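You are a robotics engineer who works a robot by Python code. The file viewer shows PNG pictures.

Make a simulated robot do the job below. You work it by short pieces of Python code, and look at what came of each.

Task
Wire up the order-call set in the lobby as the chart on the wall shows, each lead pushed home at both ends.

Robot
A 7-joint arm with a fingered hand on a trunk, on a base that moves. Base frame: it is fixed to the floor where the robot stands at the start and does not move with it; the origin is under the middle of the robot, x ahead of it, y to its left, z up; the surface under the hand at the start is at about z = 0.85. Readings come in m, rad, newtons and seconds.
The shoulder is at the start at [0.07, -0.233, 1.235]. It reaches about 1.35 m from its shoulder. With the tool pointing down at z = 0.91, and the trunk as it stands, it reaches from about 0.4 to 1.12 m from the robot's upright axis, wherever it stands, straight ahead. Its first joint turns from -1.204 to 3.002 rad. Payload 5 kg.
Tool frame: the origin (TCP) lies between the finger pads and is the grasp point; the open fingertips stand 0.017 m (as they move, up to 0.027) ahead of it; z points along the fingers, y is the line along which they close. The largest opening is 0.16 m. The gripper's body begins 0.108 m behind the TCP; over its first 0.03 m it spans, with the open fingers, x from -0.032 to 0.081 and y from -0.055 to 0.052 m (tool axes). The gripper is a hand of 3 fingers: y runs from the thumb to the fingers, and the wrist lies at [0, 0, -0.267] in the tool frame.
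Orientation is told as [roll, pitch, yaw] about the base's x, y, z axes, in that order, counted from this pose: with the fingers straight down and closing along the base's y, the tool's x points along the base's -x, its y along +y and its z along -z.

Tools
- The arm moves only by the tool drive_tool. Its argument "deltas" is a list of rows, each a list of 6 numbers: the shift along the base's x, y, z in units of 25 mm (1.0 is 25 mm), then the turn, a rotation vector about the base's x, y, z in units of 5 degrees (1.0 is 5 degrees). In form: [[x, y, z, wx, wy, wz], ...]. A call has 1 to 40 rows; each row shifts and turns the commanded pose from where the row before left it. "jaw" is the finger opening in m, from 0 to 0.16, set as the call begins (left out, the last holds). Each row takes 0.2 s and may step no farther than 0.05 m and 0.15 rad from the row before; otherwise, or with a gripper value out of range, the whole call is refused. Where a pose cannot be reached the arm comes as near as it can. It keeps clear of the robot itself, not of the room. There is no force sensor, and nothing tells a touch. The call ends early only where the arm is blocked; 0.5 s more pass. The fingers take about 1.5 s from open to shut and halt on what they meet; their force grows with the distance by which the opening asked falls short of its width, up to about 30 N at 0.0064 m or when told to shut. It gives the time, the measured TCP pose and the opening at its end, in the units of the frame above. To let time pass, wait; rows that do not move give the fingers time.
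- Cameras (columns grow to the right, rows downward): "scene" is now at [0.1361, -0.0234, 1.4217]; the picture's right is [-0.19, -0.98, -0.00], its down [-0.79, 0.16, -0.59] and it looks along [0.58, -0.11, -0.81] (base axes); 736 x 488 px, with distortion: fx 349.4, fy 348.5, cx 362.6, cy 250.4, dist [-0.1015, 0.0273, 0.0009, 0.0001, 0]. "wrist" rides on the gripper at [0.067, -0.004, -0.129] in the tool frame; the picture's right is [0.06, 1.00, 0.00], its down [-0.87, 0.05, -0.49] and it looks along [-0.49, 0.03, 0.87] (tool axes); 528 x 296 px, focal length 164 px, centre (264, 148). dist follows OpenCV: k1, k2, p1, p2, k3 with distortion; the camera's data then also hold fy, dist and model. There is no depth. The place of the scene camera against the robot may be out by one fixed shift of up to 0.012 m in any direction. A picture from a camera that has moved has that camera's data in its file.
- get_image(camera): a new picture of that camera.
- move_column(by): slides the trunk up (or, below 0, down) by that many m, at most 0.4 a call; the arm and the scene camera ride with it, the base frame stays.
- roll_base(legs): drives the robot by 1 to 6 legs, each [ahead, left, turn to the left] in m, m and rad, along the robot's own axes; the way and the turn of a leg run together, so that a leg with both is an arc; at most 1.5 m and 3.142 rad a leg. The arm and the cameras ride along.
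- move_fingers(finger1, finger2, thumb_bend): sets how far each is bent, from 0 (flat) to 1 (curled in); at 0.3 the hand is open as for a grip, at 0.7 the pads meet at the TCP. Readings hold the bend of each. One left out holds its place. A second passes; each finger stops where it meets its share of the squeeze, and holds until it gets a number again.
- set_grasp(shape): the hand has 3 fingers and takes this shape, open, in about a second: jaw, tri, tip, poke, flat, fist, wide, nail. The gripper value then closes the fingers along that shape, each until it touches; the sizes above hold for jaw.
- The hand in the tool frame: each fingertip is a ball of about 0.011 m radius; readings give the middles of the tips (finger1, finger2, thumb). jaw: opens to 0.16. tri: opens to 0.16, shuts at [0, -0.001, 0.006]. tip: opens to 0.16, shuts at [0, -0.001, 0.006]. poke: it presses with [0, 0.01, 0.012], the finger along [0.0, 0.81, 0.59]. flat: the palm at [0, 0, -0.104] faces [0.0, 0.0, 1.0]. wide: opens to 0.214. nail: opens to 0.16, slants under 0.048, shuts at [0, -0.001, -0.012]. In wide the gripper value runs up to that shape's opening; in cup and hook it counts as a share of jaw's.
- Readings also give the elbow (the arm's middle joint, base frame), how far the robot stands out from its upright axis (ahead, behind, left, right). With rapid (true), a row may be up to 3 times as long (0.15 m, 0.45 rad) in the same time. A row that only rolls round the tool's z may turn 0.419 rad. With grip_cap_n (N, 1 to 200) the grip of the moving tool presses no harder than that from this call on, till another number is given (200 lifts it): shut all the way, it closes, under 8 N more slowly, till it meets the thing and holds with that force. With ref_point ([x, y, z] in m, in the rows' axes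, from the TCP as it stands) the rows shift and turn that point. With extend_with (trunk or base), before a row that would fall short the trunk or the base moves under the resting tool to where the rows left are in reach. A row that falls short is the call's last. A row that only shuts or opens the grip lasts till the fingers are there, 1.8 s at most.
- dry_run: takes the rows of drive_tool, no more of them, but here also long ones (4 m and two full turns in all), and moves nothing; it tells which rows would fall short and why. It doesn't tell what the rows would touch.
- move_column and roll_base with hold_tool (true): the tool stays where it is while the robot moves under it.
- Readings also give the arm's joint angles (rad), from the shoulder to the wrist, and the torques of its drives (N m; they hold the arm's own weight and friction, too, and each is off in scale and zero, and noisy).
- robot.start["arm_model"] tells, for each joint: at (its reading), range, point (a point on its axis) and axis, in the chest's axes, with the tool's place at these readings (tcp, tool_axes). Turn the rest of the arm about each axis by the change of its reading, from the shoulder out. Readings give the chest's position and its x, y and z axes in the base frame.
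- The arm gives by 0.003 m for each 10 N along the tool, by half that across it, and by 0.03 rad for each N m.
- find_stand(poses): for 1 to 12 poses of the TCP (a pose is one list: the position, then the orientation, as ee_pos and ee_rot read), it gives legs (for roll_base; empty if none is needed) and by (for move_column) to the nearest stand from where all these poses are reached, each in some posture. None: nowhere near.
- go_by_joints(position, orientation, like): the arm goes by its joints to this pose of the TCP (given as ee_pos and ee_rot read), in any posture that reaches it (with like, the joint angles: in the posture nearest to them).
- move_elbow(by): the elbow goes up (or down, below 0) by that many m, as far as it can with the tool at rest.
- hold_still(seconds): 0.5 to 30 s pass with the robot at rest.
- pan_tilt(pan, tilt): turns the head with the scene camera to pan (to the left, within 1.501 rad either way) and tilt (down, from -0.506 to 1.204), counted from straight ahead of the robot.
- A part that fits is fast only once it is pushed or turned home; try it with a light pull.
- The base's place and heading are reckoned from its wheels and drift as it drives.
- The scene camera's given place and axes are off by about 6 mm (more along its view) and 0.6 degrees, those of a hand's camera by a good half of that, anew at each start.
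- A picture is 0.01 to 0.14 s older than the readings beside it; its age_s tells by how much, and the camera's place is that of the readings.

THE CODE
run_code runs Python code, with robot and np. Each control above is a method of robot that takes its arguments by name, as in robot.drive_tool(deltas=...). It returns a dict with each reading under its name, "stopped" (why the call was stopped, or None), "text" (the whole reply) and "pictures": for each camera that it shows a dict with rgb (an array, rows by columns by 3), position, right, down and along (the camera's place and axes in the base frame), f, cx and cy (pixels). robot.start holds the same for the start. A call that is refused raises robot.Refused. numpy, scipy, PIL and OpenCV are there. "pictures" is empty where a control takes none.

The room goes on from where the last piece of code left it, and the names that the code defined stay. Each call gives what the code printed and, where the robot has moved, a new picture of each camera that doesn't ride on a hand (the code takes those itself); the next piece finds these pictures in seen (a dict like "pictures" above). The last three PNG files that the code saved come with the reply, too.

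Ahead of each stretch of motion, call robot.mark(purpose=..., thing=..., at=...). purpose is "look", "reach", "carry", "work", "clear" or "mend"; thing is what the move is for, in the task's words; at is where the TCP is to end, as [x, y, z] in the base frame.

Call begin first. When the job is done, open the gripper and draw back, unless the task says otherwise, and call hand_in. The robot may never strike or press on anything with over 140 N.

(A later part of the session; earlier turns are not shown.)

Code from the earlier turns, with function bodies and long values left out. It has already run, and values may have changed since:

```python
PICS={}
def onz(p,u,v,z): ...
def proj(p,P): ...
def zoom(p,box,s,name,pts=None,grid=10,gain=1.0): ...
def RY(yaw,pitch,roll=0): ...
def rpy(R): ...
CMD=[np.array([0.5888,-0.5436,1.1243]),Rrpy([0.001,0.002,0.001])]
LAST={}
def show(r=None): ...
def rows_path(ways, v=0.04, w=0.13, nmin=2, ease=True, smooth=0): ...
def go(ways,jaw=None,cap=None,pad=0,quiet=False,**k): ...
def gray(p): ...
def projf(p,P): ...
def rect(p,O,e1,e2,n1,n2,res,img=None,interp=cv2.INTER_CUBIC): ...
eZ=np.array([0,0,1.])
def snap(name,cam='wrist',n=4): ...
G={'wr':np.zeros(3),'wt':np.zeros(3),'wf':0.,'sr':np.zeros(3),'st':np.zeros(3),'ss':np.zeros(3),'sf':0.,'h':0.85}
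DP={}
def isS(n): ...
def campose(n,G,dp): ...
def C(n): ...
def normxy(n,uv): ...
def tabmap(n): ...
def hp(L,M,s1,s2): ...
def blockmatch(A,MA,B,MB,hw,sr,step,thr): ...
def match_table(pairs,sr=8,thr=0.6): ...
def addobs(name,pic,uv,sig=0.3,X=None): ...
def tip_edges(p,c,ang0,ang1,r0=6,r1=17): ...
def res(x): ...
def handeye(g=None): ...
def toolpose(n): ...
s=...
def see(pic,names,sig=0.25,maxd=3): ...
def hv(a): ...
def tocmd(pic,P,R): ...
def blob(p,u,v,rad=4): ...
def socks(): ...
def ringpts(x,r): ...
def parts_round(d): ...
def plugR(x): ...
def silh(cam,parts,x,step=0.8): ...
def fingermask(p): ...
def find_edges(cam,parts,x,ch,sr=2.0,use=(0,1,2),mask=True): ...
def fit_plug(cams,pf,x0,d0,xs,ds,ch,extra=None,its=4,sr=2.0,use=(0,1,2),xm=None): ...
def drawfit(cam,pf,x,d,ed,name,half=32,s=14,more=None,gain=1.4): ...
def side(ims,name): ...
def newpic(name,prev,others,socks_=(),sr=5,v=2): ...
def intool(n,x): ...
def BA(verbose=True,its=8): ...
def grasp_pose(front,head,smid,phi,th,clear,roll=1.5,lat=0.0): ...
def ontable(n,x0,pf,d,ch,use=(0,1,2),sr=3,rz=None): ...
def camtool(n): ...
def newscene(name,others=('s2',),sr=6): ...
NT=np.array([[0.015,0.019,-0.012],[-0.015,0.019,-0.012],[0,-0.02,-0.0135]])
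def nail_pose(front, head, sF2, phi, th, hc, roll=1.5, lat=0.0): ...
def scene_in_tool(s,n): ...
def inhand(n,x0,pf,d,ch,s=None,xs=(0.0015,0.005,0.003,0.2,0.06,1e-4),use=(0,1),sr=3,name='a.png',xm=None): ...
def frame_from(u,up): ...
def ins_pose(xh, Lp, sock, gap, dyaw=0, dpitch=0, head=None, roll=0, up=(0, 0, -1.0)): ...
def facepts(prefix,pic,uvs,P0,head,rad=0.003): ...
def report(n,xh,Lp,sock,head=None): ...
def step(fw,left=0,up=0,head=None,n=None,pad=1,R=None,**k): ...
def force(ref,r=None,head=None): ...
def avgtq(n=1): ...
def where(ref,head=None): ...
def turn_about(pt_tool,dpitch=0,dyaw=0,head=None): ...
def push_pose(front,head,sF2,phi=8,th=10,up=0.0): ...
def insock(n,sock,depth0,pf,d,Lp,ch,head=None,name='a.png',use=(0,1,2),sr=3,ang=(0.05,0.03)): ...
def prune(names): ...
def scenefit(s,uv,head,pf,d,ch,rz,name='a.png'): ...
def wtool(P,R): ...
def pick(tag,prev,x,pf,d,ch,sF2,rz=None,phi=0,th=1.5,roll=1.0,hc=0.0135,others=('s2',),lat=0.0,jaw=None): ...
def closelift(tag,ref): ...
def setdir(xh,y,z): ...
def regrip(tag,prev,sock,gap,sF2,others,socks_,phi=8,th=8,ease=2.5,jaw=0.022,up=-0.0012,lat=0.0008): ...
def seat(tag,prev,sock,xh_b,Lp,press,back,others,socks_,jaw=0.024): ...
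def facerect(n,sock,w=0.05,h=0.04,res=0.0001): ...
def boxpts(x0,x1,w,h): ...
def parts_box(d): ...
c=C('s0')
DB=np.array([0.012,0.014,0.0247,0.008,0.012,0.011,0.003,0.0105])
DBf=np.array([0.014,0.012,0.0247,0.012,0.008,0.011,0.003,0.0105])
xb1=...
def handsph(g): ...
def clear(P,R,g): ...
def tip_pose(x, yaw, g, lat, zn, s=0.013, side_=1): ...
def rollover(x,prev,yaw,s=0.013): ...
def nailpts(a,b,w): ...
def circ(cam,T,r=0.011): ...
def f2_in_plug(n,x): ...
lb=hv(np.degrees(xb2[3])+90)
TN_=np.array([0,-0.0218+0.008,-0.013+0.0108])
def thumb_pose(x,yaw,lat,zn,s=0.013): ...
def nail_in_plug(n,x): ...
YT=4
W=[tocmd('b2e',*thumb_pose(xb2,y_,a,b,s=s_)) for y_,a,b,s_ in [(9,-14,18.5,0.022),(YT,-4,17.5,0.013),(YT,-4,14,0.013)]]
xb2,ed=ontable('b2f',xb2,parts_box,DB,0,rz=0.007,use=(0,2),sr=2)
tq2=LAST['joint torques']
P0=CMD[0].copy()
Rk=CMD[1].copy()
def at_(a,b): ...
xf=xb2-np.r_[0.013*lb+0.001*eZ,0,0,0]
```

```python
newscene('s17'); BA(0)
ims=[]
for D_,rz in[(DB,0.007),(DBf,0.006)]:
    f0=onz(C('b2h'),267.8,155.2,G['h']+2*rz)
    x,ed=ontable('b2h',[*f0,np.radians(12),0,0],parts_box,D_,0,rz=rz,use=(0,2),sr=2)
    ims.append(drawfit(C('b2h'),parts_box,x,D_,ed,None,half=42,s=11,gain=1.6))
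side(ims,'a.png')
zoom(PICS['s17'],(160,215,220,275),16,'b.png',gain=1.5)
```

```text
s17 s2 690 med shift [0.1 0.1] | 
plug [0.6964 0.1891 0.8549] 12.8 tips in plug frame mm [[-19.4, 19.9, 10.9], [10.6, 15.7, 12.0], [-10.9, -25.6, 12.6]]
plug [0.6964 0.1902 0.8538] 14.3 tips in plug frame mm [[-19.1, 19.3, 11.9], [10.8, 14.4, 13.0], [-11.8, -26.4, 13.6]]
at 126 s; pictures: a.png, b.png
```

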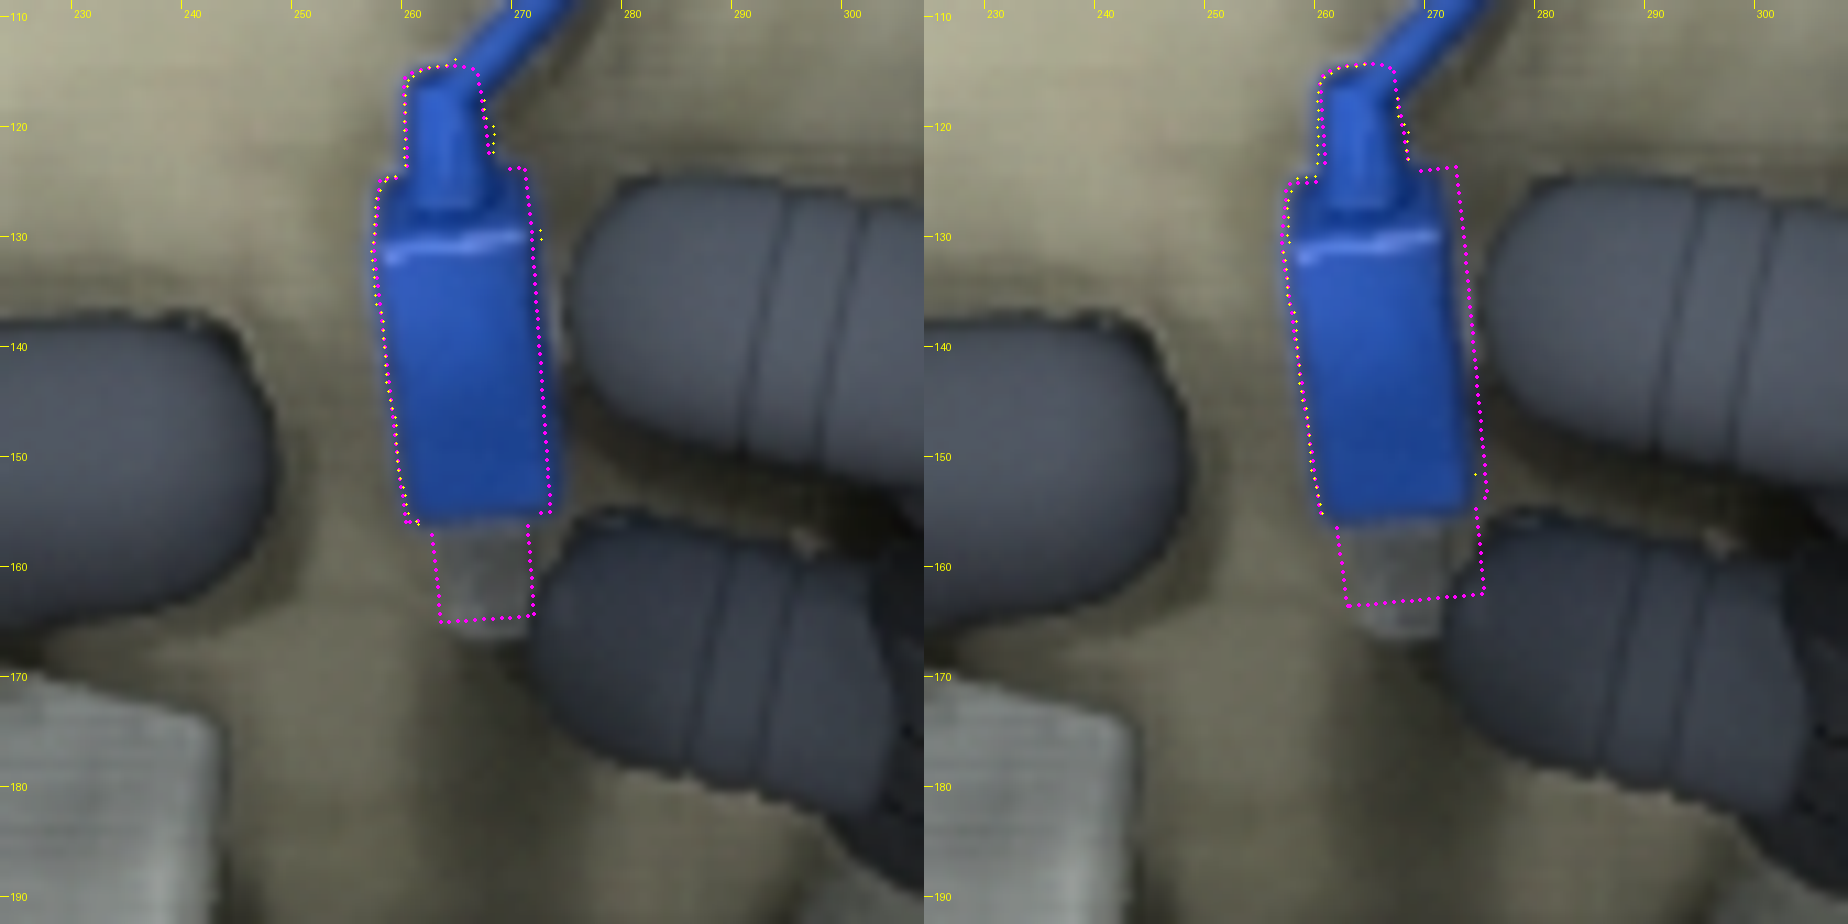

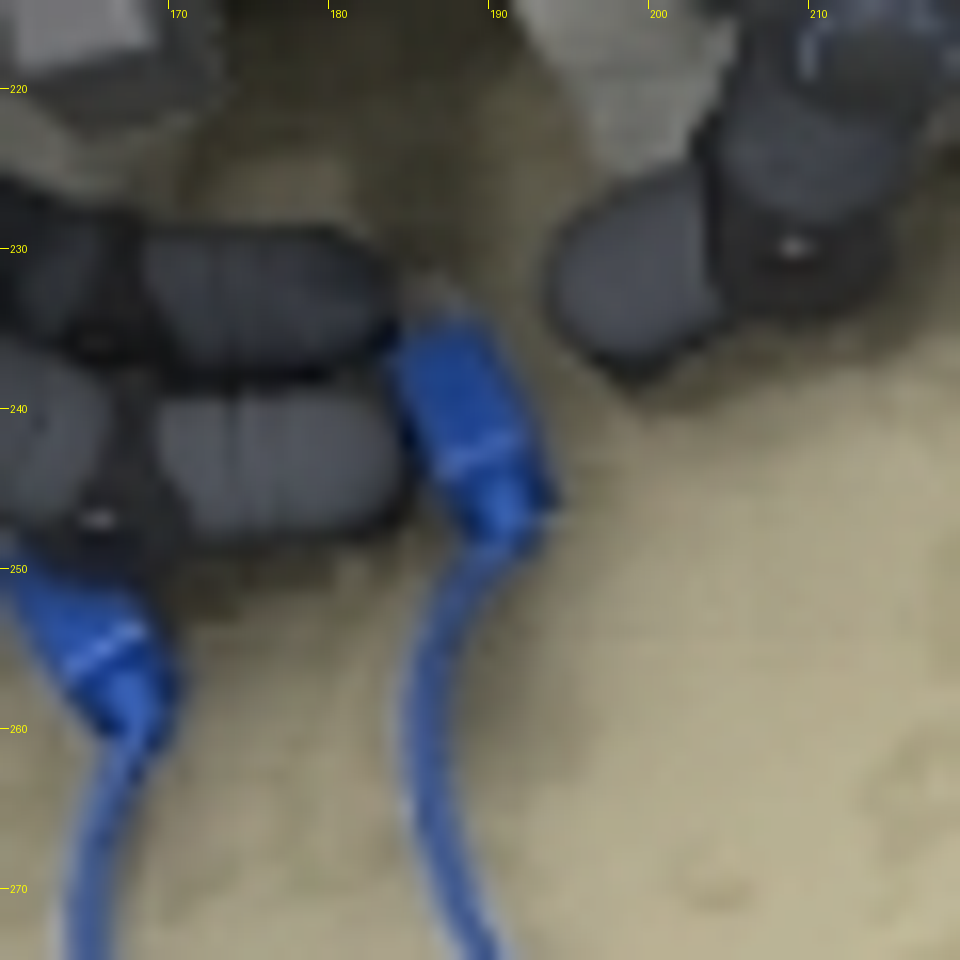

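```python
f0=onz(C('b2h'),267.8,155.2,G['h']+0.014)
xb2,ed=ontable('b2h',[*f0,np.radians(12),0,0],parts_box,DB,0,rz=0.007,use=(0,2),sr=2)
lb=hv(np.degrees(xb2[3])+90); YT=4
for a,b in[(-1.5,14),(-21,10)]: print(clear(*thumb_pose(xb2,YT,a,b),0.02))
robot.mark(purpose='mend',thing='roll the blue plug onto its wide side',at=list(thumb_pose(xb2,YT,-1.5,14)[0]))
W=[tocmd('b2h',*thumb_pose(xb2,YT,a,b)) for a,b in [(-15,18),(-1.5,17.5),(-1.5,14)]]
go(W,v=0.007,pad=1,smooth=0)
p=snap('b2i',n=1); DP['b2i']=DP['b2f'].copy(); match_table([('b2i',n) for n in ['b2f','b2a','s2']],sr=6); BA(0)
xb2,ed=ontable('b2i',xb2,parts_box,DB,0,rz=0.007,use=(0,2),sr=2); q=nail_in_plug('b2i',xb2); tq2=LAST['joint torques']
drawfit(C('b2i'),parts_box,xb2,DB,ed,'a.png',half=40,s=11,gain=1.5,more=proj(camtool('b2i'),[TN_]))
```

```text
plug [0.6964 0.1891 0.8549] 12.8 tips in plug frame mm [[-19.4, 19.9, 10.9], [10.6, 15.7, 12.0], [-10.9, -25.6, 12.6]]
(np.float64(19.1), 'keypad', [0.0, -67.0, -56.0])
(np.float64(12.3), 'keypad', [0.0, -67.0, -56.0])
t 127.7 stop None pos [0.6821, 0.1989, 0.8622] rot° [-0.17 -0.06  3.9 ] gap 0.0203 
 q [1.831, 0.003, -1.92, 1.658, -1.21, 0.222, 1.583] tq [48.32, 3.59, 15.66, -6.86, 0.22, 0.66, 0.18] 
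 tips [[0.0151, 0.0214, -0.0108], [-0.0152, 0.0219, -0.0119], [0.0003, -0.0219, -0.0145]] err mm [-1.2 -0.8  0.4] chest [0.0062, -0.002, 1.2328]
b2i b2f 86 med shift [1.6 0. ] | b2i b2a 59 med shift [ 1.2 -0.1] | b2i s2 83 med shift [1.6 0. ] | 
plug [0.6961 0.1896 0.8551] 14.3 tips in plug frame mm [[-21.8, 35.8, 16.5], [8.1, 30.8, 17.6], [-15.1, -9.5, 20.4]]
thumbnail (axial, lateral, height): [-13.4  -1.6  15.1]
at 128 s; pictures: scene, a.png
```

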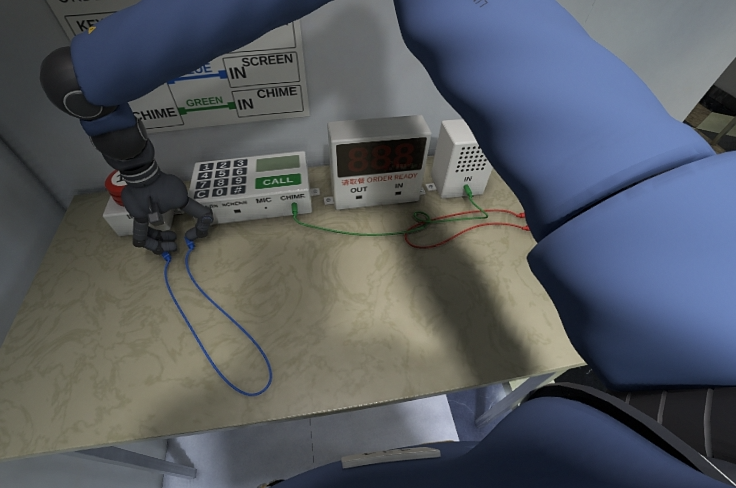

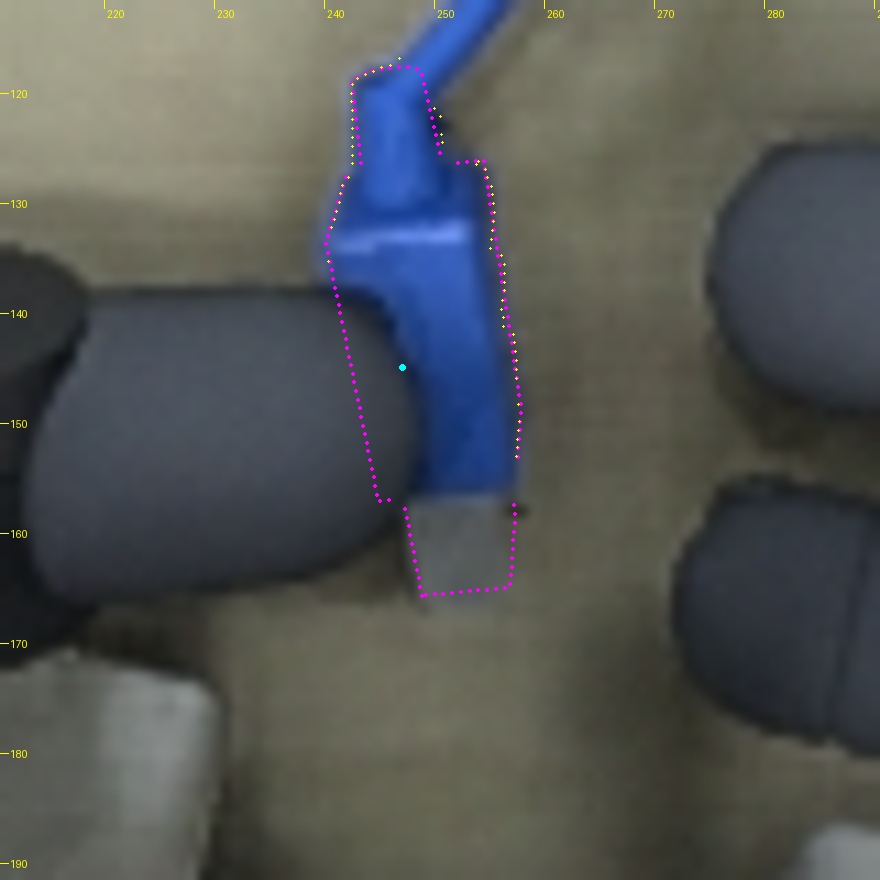

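```python
robot.mark(purpose='work',thing='roll the blue plug onto its wide side',at=list(CMD[0]-0.018*lb))
lb=hv(np.degrees(xb2[3])+90); P0=CMD[0].copy(); Rk=CMD[1].copy()
def rollfit(n,x,roll0):
    x0=x.copy(); th_=np.radians(roll0)
    x0[:3]=x[:3]*[1,1,0]+[0,0,G['h']]-0.006*lb+(0.006*np.cos(th_)-0.007*np.sin(th_))*lb+(0.006*np.sin(th_)+0.007*np.cos(th_))*eZ; x0[5]=th_
    xx,_,ED,sd=fit_plug([C(n)],parts_box,x0,DB,[0.002]*3+[0.05,0.003,0.4],[1e-5]*8,0,extra=lambda z:[(z[2]-G['h']-0.006*abs(np.sin(z[5]))-0.007*abs(np.cos(z[5])))/0.0002],use=(0,2),sr=2.5,its=6)
    print('roll',np.degrees(xx[5]).round(1),'±',np.degrees(sd[5]).round(1),'shift',((xx[:3]-x[:3])@lb*1e3).round(1)); return xx,ED[0]
def quick(n,prev,others):
    p=snap(n,n=1); DP[n]=DP[prev].copy(); match_table([(n,k) for k in [prev]+others],sr=6); BA(0); return p
go([at_(0,-1.5),at_(-4,-1.5),at_(-9.5,-1.9)],v=0.003,ease=False,pad=1); force(tq2)
p=quick('b2j','b2i',['b2a','s2']); q=nail_in_plug('b2j',xb2)
xx,ed=rollfit('b2j',xb2,36)
drawfit(C('b2j'),parts_box,xx,DB,ed,'a.png',half=40,s=11,gain=1.5,more=proj(camtool('b2j'),[TN_]))
```

```text
t 129.1 stop None pos [0.6847, 0.1895, 0.8628] rot° [-0.34 -0.06  3.67] gap 0.0209 
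 q [1.831, 0.017, -1.922, 1.665, -1.21, 0.22, 1.574] tq [46.6, 2.43, 15.48, -6.38, 0.72, 0.78, 0.14] 
 tips [[0.0151, 0.0214, -0.0108], [-0.0152, 0.0219, -0.0119], [0.0003, -0.0229, -0.0133]] err mm [-0.9 -1.   2.9] chest [0.006, -0.0022, 1.2328]
hand pushes: forward -0.7 left 1.3 up -2.4 N
b2j b2i 78 med shift [0.2 0.1] | b2j b2a 55 med shift [-0.1  0.1] | b2j s2 84 med shift [ 0.1 -0. ] | 
thumbnail (axial, lateral, height): [-12.8 -11.9  14.5]
roll 34.1 ± 2.0 shift -5.5
at 129 s; pictures: scene, a.png
```

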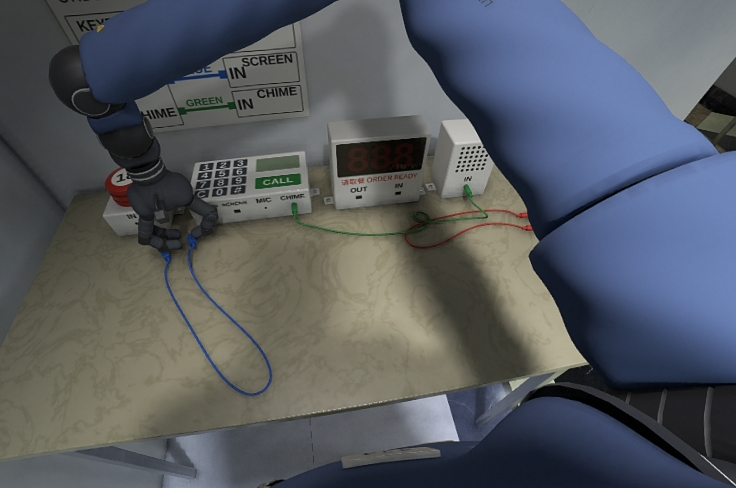

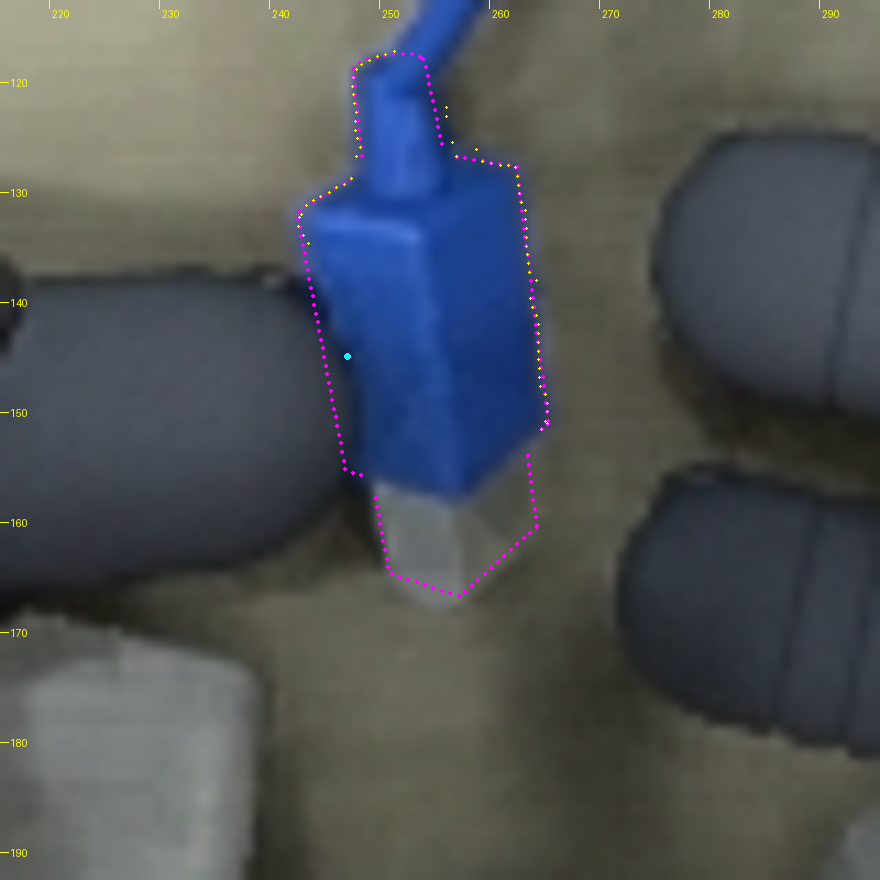

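```python
import inspect
print(CMD, xb2, xb1, lb, P0)
print([k for k in PICS])
r=robot.get_image(camera='wrist')
from PIL import Image
Image.fromarray(r['pictures']['wrist']['rgb']).resize((1584,888),Image.LANCZOS).save('w.png')
```

```text
[array([0.6856, 0.1905, 0.8599]), array([[-0.9974, -0.0718,  0.0024],
       [-0.0718,  0.9974,  0.0003],
       [-0.0024,  0.0001, -1.    ]])] [ 0.6961  0.1896  0.8551  0.25   -0.0004  0.    ] [ 0.6754  0.243   0.8557  0.4114  0.0002 -0.0001] [-0.2474  0.9689  0.    ] [0.6833 0.1997 0.8618]
['s0', 'w0', 's1', 's2', 'w1', 's3', 'g1a', 's4', 'g1b', 's5', 'g1c', 'g1d', 'g1e', 'g1f', 's6', 'g1g', 'g1h', 'g1i', 'g1j', 'g1k', 's7', 'g1l', 's8', 'g1m', 'g1n', 'g1o', 's9', 'g1p', 's10', 'g1q', 's11', 'c1a', 's12', 'c1b', 's13', 'c1c', 'c1d', 'c1e', 's14', 'c1f', 'c1g', 'c1h', 'c1i', 'c1j', 'c1k', 'c1l', 'c1m', 'c1n', 'c1o', 's15', 'g2a', 'g2d', 'g2e', 'g2f', 's16', 'k1a', 'k1b', 'k1c', 'k1d', 'k1e', 'k1f', 'k1g', 'k1p', 'k1q', 'k1r', 'b2a', 'b2b', 'b2c', 'b2d', 'b2e', 'b2f', 'b2g', 'b2h', 's17', 'b2i', 'b2j']
at 130 s; pictures: w.png
```

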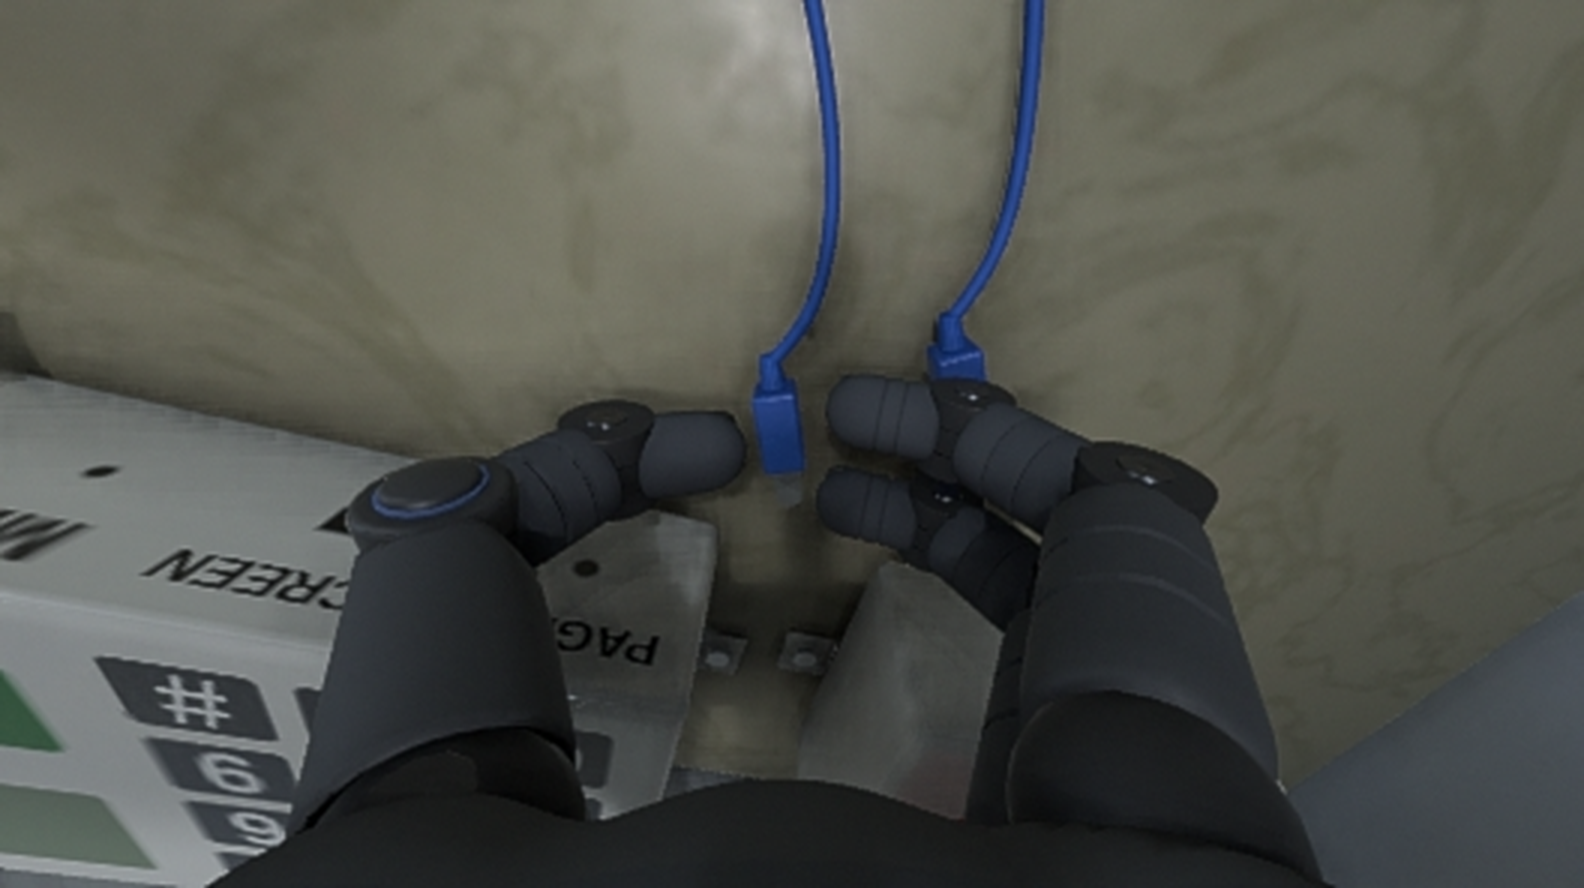

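```python
quick('b2k','b2j',['b2a'])
for r0 in (0,34):
    xx,ed=rollfit('b2k',xb2,r0)
nail_in_plug('b2k',xb2)
a=PICS['b2j']['rgb'][100:190,220:340]; b=PICS['b2k']['rgb'][100:190,220:340]
Image.fromarray(np.hstack([a,b]).astype(np.uint8)).resize((240*7,90*7),Image.BICUBIC).save('w.png')
```

```text
b2k b2j 84 med shift [-0.4  0.1] | b2k b2a 52 med shift [0.8 0.1] | 
roll 2.3 ± 0.6 shift 0.1
roll 39.7 ± 7.5 shift -2.8
thumbnail (axial, lateral, height): [-13.1 -11.3  12.7]
at 130 s; pictures: w.png
```

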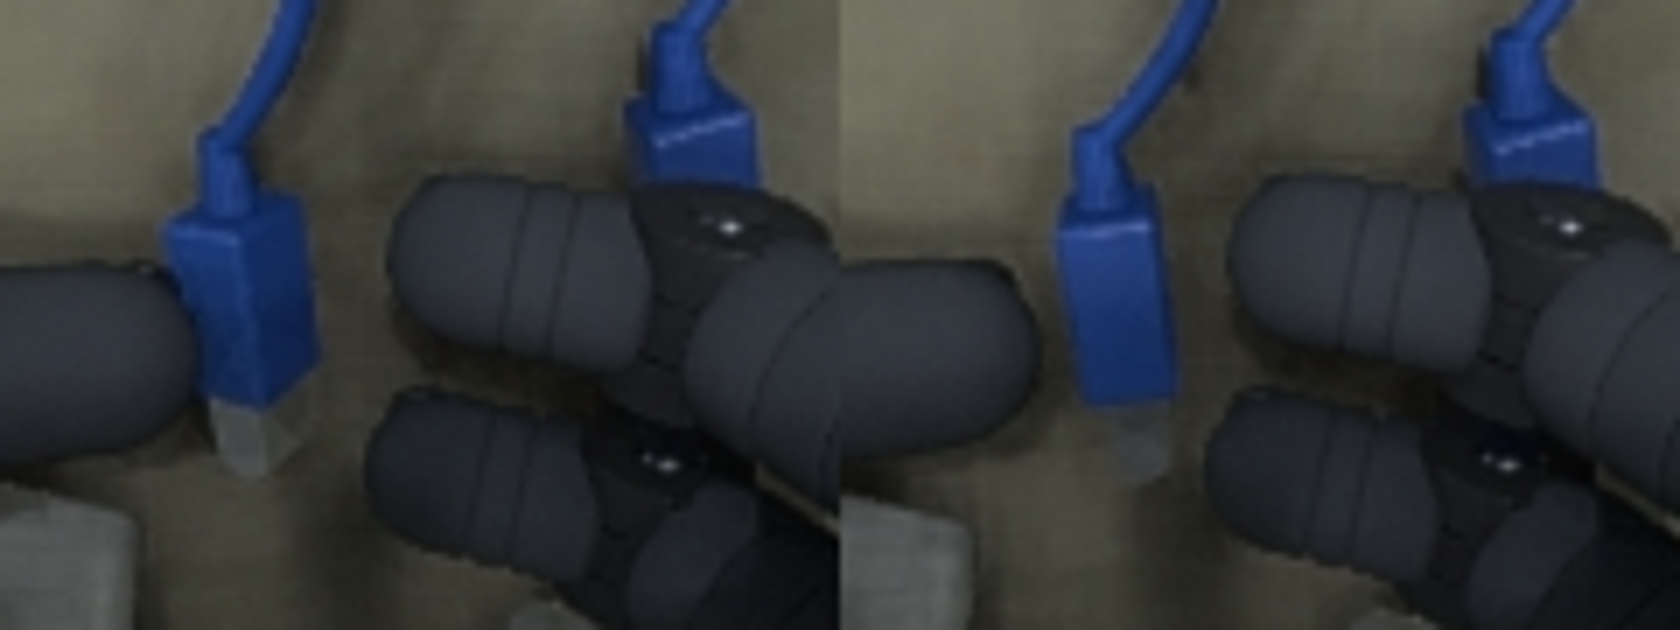

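```python
ims=[]
for k in ['b2b','b2c','b2d','b2e','b2f','b2g','b2h','b2i','b2j','b2k']:
    p=PICS[k]; 
    pv,Rv=(toolpose(k) if k in DP else (p['ee_pos'],p['ee_R']))
    T=Rv@TN_+pv; q=(T-xb2[:3])@plugR(xb2)*1e3; q[2]=(T[2]-G['h'])*1e3
    print(k,k in DP,'cmd',p['cmd'][0],'ee',p['ee_pos'],np.degrees(rpy(p['ee_R'])).round(1),'nail',q.round(1),'tips',np.round(p['tips']*1e3,1).tolist())
    ims.append(np.clip(p['rgb'][95:190,215:335]*1.5,0,255).astype(np.uint8))
im=np.vstack([np.hstack(ims[:5]),np.hstack(ims[5:])])
Image.fromarray(im).resize((im.shape[1]*3,im.shape[0]*3),Image.BICUBIC).save('w.png')
print(TN_,NT); print(LAST.keys())
```

```text
b2b True cmd [0.6747 0.1742 0.868 ] ee [0.6753 0.1732 0.8692] [ 0.1 -0.2 13.9] nail [-25.8 -23.9  21.4] tips [[15.4, 20.3, -12.3], [-15.5, 21.4, -10.8], [0.2, -21.8, -12.9]]
b2c True cmd [0.667  0.1913 0.86  ] ee [0.6665 0.1913 0.8636] [ 0.1 -0.1 14.3] nail [-29.4  -5.3  15.2] tips [[15.4, 20.3, -12.3], [-14.7, 20.3, -12.4], [0.2, -21.8, -12.9]]
b2d True cmd [0.6702 0.184  0.8625] ee [0.6694 0.1837 0.8635] [ 0.1 -0.1 14.3] nail [-27.5 -13.7  15.5] tips [[15.4, 20.3, -12.3], [-15.2, 21.9, -11.9], [0.2, -21.8, -12.9]]
b2e True cmd [0.67   0.1844 0.8631] ee [0.6691 0.1841 0.8655] [ 0.1 -0.1 14.3] nail [-28.1 -13.7  17. ] tips [[15.4, 20.3, -12.3], [-15.2, 21.9, -11.9], [0.2, -21.8, -12.9]]
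b2f True cmd [0.6832 0.2046 0.8612] ee [0.6823 0.205  0.8624] [-0.2  0.2  3.8] nail [-12.4   3.2  14.8] tips [[15.4, 20.3, -12.3], [-15.2, 21.9, -11.9], [-0.2, -21.9, -13.8]]
b2g True cmd [0.6856 0.198  0.8576] ee [0.6847 0.1977 0.8626] [-0.3  0.3  3.8] nail [-11.4  -4.1  14.4] tips [[15.4, 20.3, -12.3], [-15.2, 21.9, -11.9], [-0.1, -21.6, -13.8]]
b2h True cmd [0.6904 0.1848 0.8567] ee [0.6891 0.1852 0.8576] [-0.1 -0.1  3.9] nail [-10.5 -17.5   9.3] tips [[15.1, 21.4, -10.8], [-15.2, 21.9, -11.9], [-0.4, -22.3, -12.4]]
b2i True cmd [0.6833 0.1997 0.8618] ee [0.6821 0.1989 0.8622] [-0.2 -0.1  3.9] nail [-13.4  -1.6  15. ] tips [[15.1, 21.4, -10.8], [-15.2, 21.9, -11.9], [0.3, -21.9, -14.5]]
b2j True cmd [0.6856 0.1905 0.8599] ee [0.6847 0.1895 0.8628] [-0.3 -0.1  3.7] nail [-12.8 -11.8  14.5] tips [[15.1, 21.4, -10.8], [-15.2, 21.9, -11.9], [0.3, -22.9, -13.3]]
b2k True cmd [0.6856 0.1905 0.8599] ee [0.6847 0.1895 0.8628] [-0.3 -0.1  3.7] nail [-13.1 -11.3  12.7] tips [[15.1, 21.4, -10.8], [-15.2, 21.9, -11.9], [0.3, -22.9, -13.3]]
[ 0.     -0.0138 -0.0022] [[ 0.015   0.019  -0.012 ]
 [-0.015   0.019  -0.012 ]
 [ 0.     -0.02   -0.0135]]
dict_keys(['stopped', 'text', 'clock', 'ee_pos', 'ee_rot', 'finger_gap', 'shape', 'bend', 'fingertips', 'joint angles', 'joint torques', 'elbow', "joints allow a turn about the tool's z of", 'trunk travel left (down, up)', 'robot x, y, heading', 'stands out', 'chest position', 'chest axes', 'head pan, tilt', 'pictures'])
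at 130 s; pictures: w.png
```

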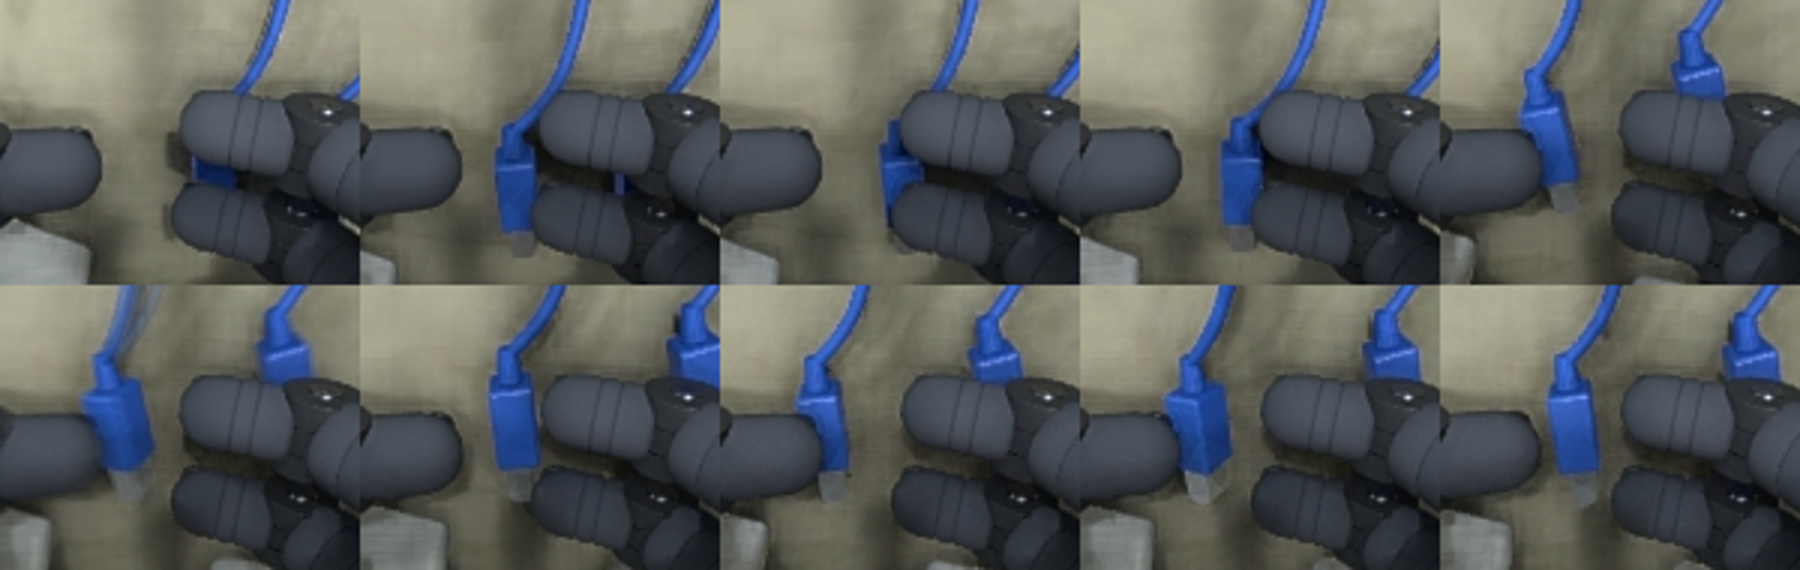

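```python
ims=[]
for k in ['w0','w1','g1a','g1d']:
    p=PICS[k]; print(k,np.round(p['tips']*1e3,1).tolist())
    ims.append(np.clip(p['rgb']*1.6,0,255).astype(np.uint8))
im=np.vstack([np.hstack(ims[:2]),np.hstack(ims[2:])])
Image.fromarray(im).resize((int(im.shape[1]*1.8),int(im.shape[0]*1.8)),Image.BICUBIC).save('w.png')
print(LAST['bend'],LAST['finger_gap'])
p=snap('tmp',n=8); zoom(p,(130,110,400,220),6,'w2.png',gain=2.2,grid=0)
s=snap('tmps','scene',n=6); c=proj(C('s17') if False else s,LAST['ee_pos'])[0]; print(c)
zoom(s,(int(c[0]-70),int(c[1]-70),int(c[0]+70),int(c[1]+50)),10,'w3.png',gain=1.4,grid=0)
```

```text
w0 [[14.9, 89.7, 6.9], [-14.8, 90.4, 6.9], [-0.2, -92.5, 5.6]]
Traceback (most recent call last):
  File "code76", line 3, in <module>
    p=PICS[k]; print(k,np.round(p['tips']*1e3,1).tolist())
                                ~^^^^^^^^
KeyError: 'tips'
at 130 s; pictures: none, as the robot has not moved
```

```python
ims=[]
for k in ['w0','w1','g1a','g1d']:
    p=PICS[k]; print(k,np.round(p.get('tips',np.zeros(1))*1e3,1).tolist())
    ims.append(np.clip(p['rgb']*1.6,0,255).astype(np.uint8))
im=np.vstack([np.hstack(ims[:2]),np.hstack(ims[2:])])
Image.fromarray(im).resize((int(im.shape[1]*1.8),int(im.shape[0]*1.8)),Image.BICUBIC).save('w.png')
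print(LAST['bend'],LAST['finger_gap'])
p=snap('tmp',n=8); zoom(p,(130,110,400,220),6,'w2.png',gain=2.2,grid=0)
s=snap('tmps','scene',n=6); c=proj(s,LAST['ee_pos'])[0]; print(c)
zoom(s,(int(c[0]-70),int(c[1]-70),int(c[0]+70),int(c[1]+50)),10,'w3.png',gain=1.4,grid=0)
del PICS['tmp'],PICS['tmps']
```

```text
w0 [[14.9, 89.7, 6.9], [-14.8, 90.4, 6.9], [-0.2, -92.5, 5.6]]
w1 [0.0]
g1a [[14.6, 24.9, 5.7], [-15.1, 25.3, 5.4], [0.2, -27.1, 6.1]]
g1d [[14.6, 21.6, 7.2], [-13.9, 22.0, 6.4], [-0.1, -23.5, 5.3]]
[0.7, 0.7, 0.55] 0.0209
[188.6941 243.6432]
at 130 s; pictures: w.png, w2.png, w3.png
```

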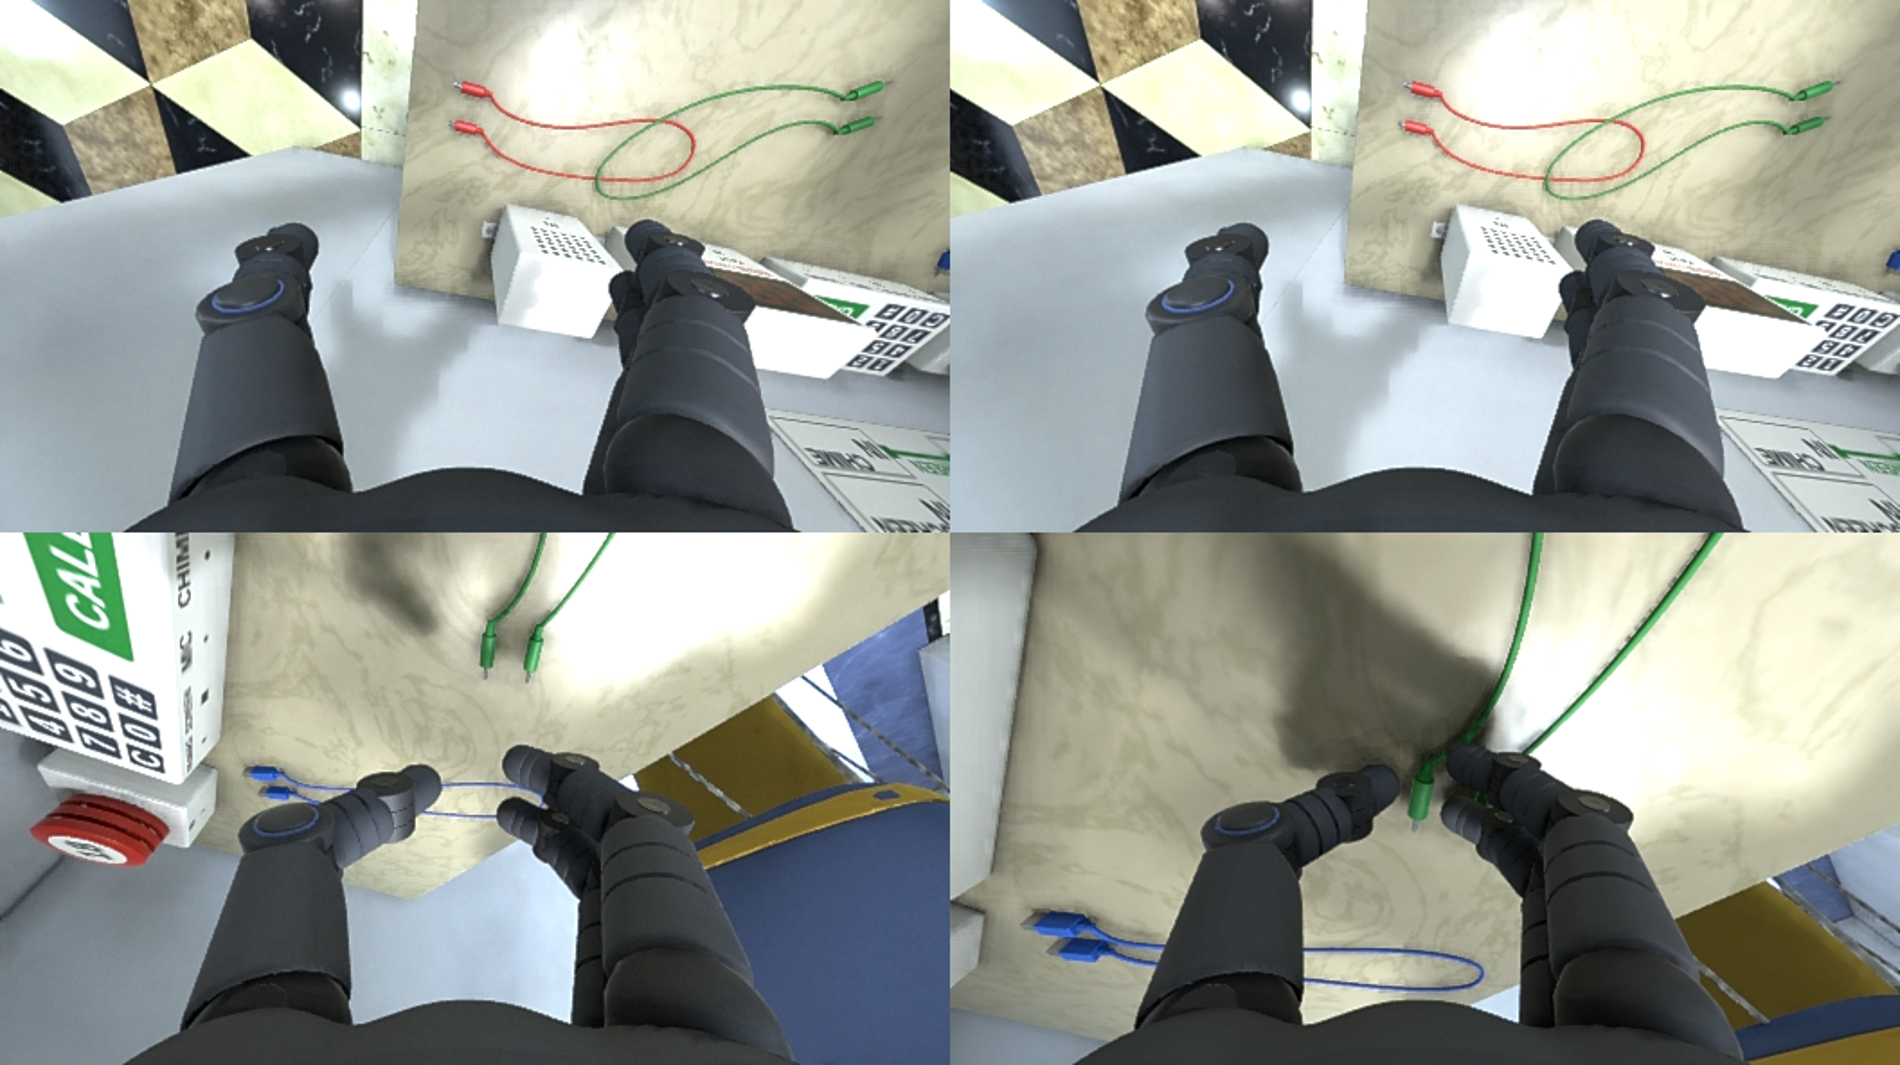

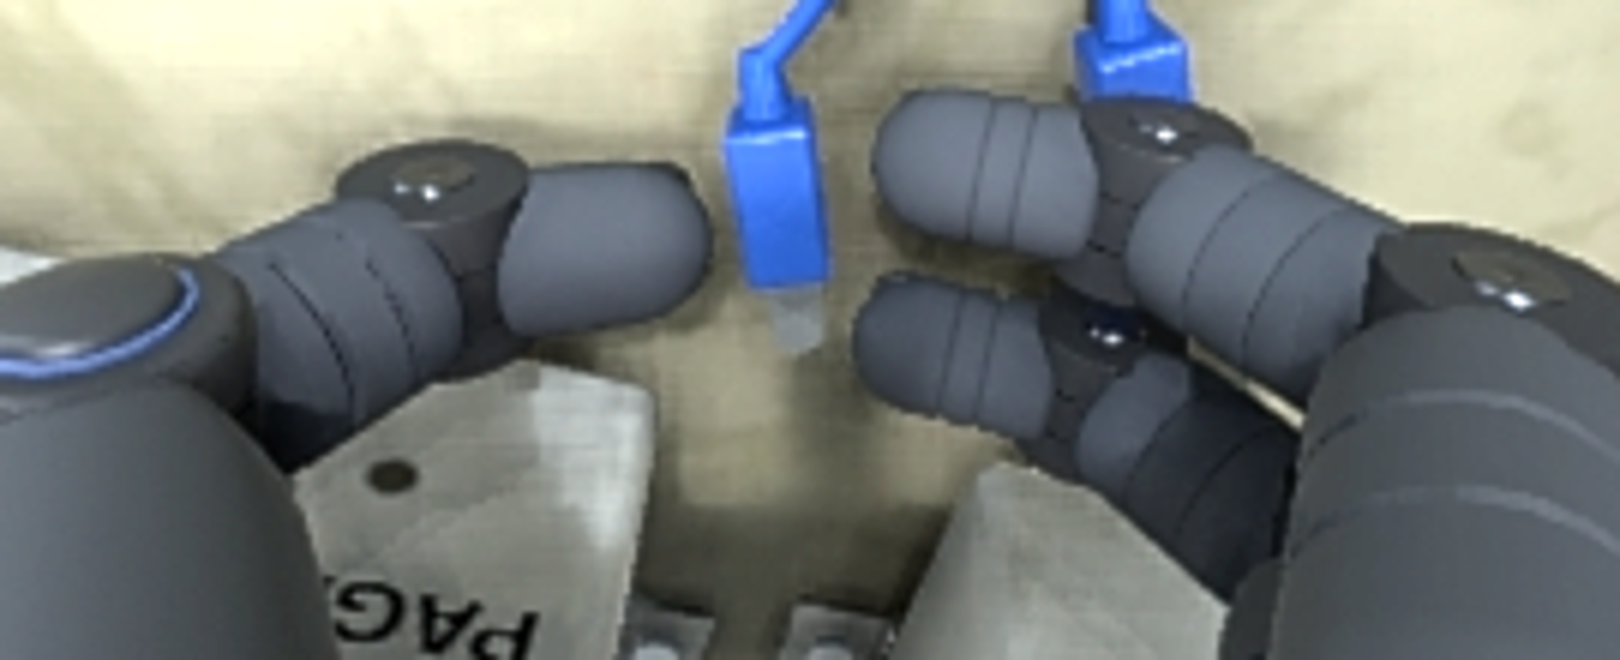

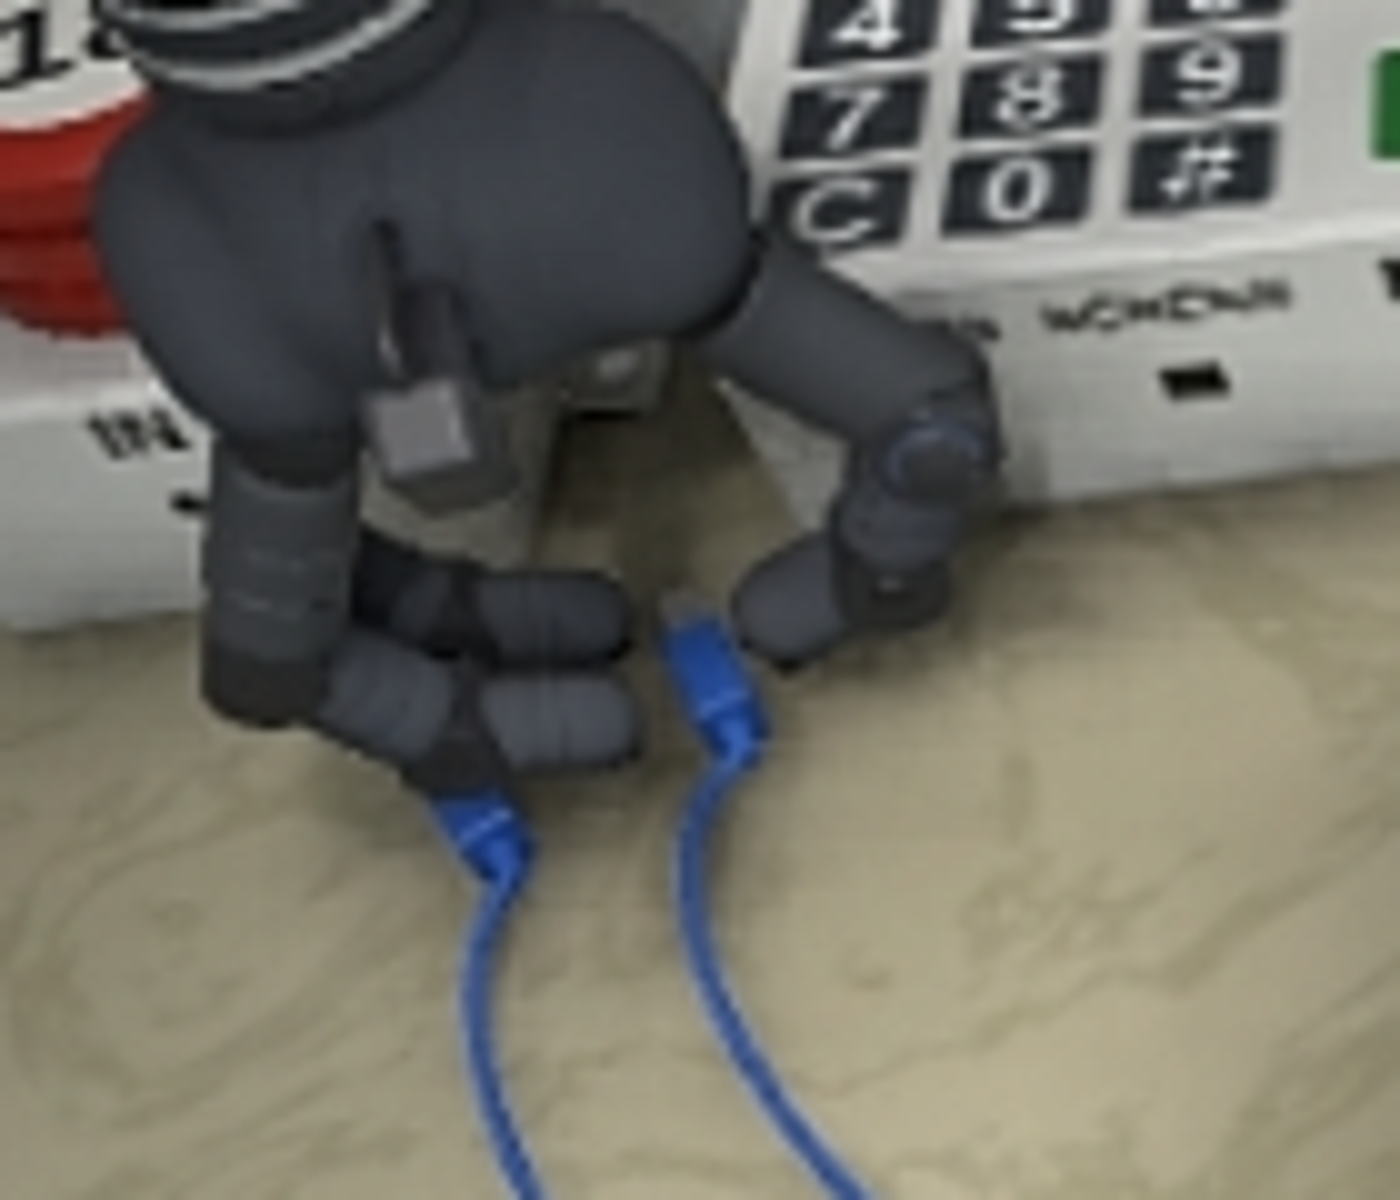

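```python
xb2,_=ontable('b2k',xb2,parts_box,DB,0,use=(0,2),rz=0.007)
def pad_pose(x,R,lat,zc,TB,s=0.0125):
    hd_=np.degrees(x[3]); T=x[:3]-s*hv(hd_)+lat/1e3*hv(hd_+90); T[2]=G['h']+zc/1e3
    return T-R@TB,R
for ro in (6,-6):
    R=RY(4,0,ro); print(ro,(R@np.array([0,0.036,0]))[2])
```

```text
plug [0.6959 0.1898 0.8553] 15.6 tips in plug frame mm [[-20.9, 26.4, 14.2], [8.8, 20.7, 15.3], [-15.5, -20.0, 16.8]]
6 0.003763024677635525
-6 -0.003763024677635525
at 130 s; pictures: none, as the robot has not moved
```

```python
lb=hv(np.degrees(xb2[3])+90)
Rp=RY(3,0,7); TB=np.array([0,-0.0375,0.005])
P,R=pad_pose(xb2,Rp,-2,25+8,TB); Pc,Rc=tocmd('b2k',P,R); print(Pc,clear(P,R,0.052),clear(*pad_pose(xb2,Rp,-27,24,TB),0.052))
robot.mark(purpose='mend',thing='blue plug (roll it flat)',at=Pc.tolist())
go([(CMD[0]+[0,0,0.008],CMD[1]),(CMD[0]+[0,0,0.026]+0.006*lb,CMD[1])],v=0.012,ease=False,quiet=True)
go([(Pc+[0,0,0.008]-0.008*lb,Rc),(Pc,Rc)],jaw=0.052,v=0.012,w=0.06,pad=1)
newpic('b2l','b2k',['b2a'],v=0)
print(np.round(np.array(LAST['fingertips'])*1e3,1),LAST['bend'])
zoom(PICS['b2l'],(100,80,430,240),5,'w.png',gain=2.0,grid=0)
```

```text
[0.6825 0.2218 0.8934] (np.float64(22.6), 'keypad', [0.0, -79.0, -56.0]) (np.float64(10.8), 'keypad', [0.0, -79.0, -56.0])
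t 132.6 stop None pos [0.6808, 0.2221, 0.896] rot° [ 6.99 -0.17  2.69] gap 0.0515 
 q [1.831, 0.059, -1.862, 1.696, -1.141, 0.211, 1.613] tq [48.7, 4.61, 17.49, -7.35, 0.63, 0.43, 0.17] 
 tips [[0.0147, 0.0362, -0.0088], [-0.0151, 0.036, -0.0092], [0.0, -0.0381, -0.0093]] err mm [-1.7  0.3  2.6] chest [0.0067, -0.002, 1.2363]
b2l b2k 63 med shift [-1.2  0.6] | b2l b2a 81 med shift [-1.1  0.5] | 
tool vis [0.6813 0.2203 0.8934] [ 7.1  -0.12  2.71] tips clear mm [47.2 47.7 38.6]
[[ 14.7  36.2  -8.8]
 [-15.1  36.   -9.2]
 [  0.  -38.1  -9.3]] [0.6, 0.6, 0.46]
at 133 s; pictures: scene, w.png
```

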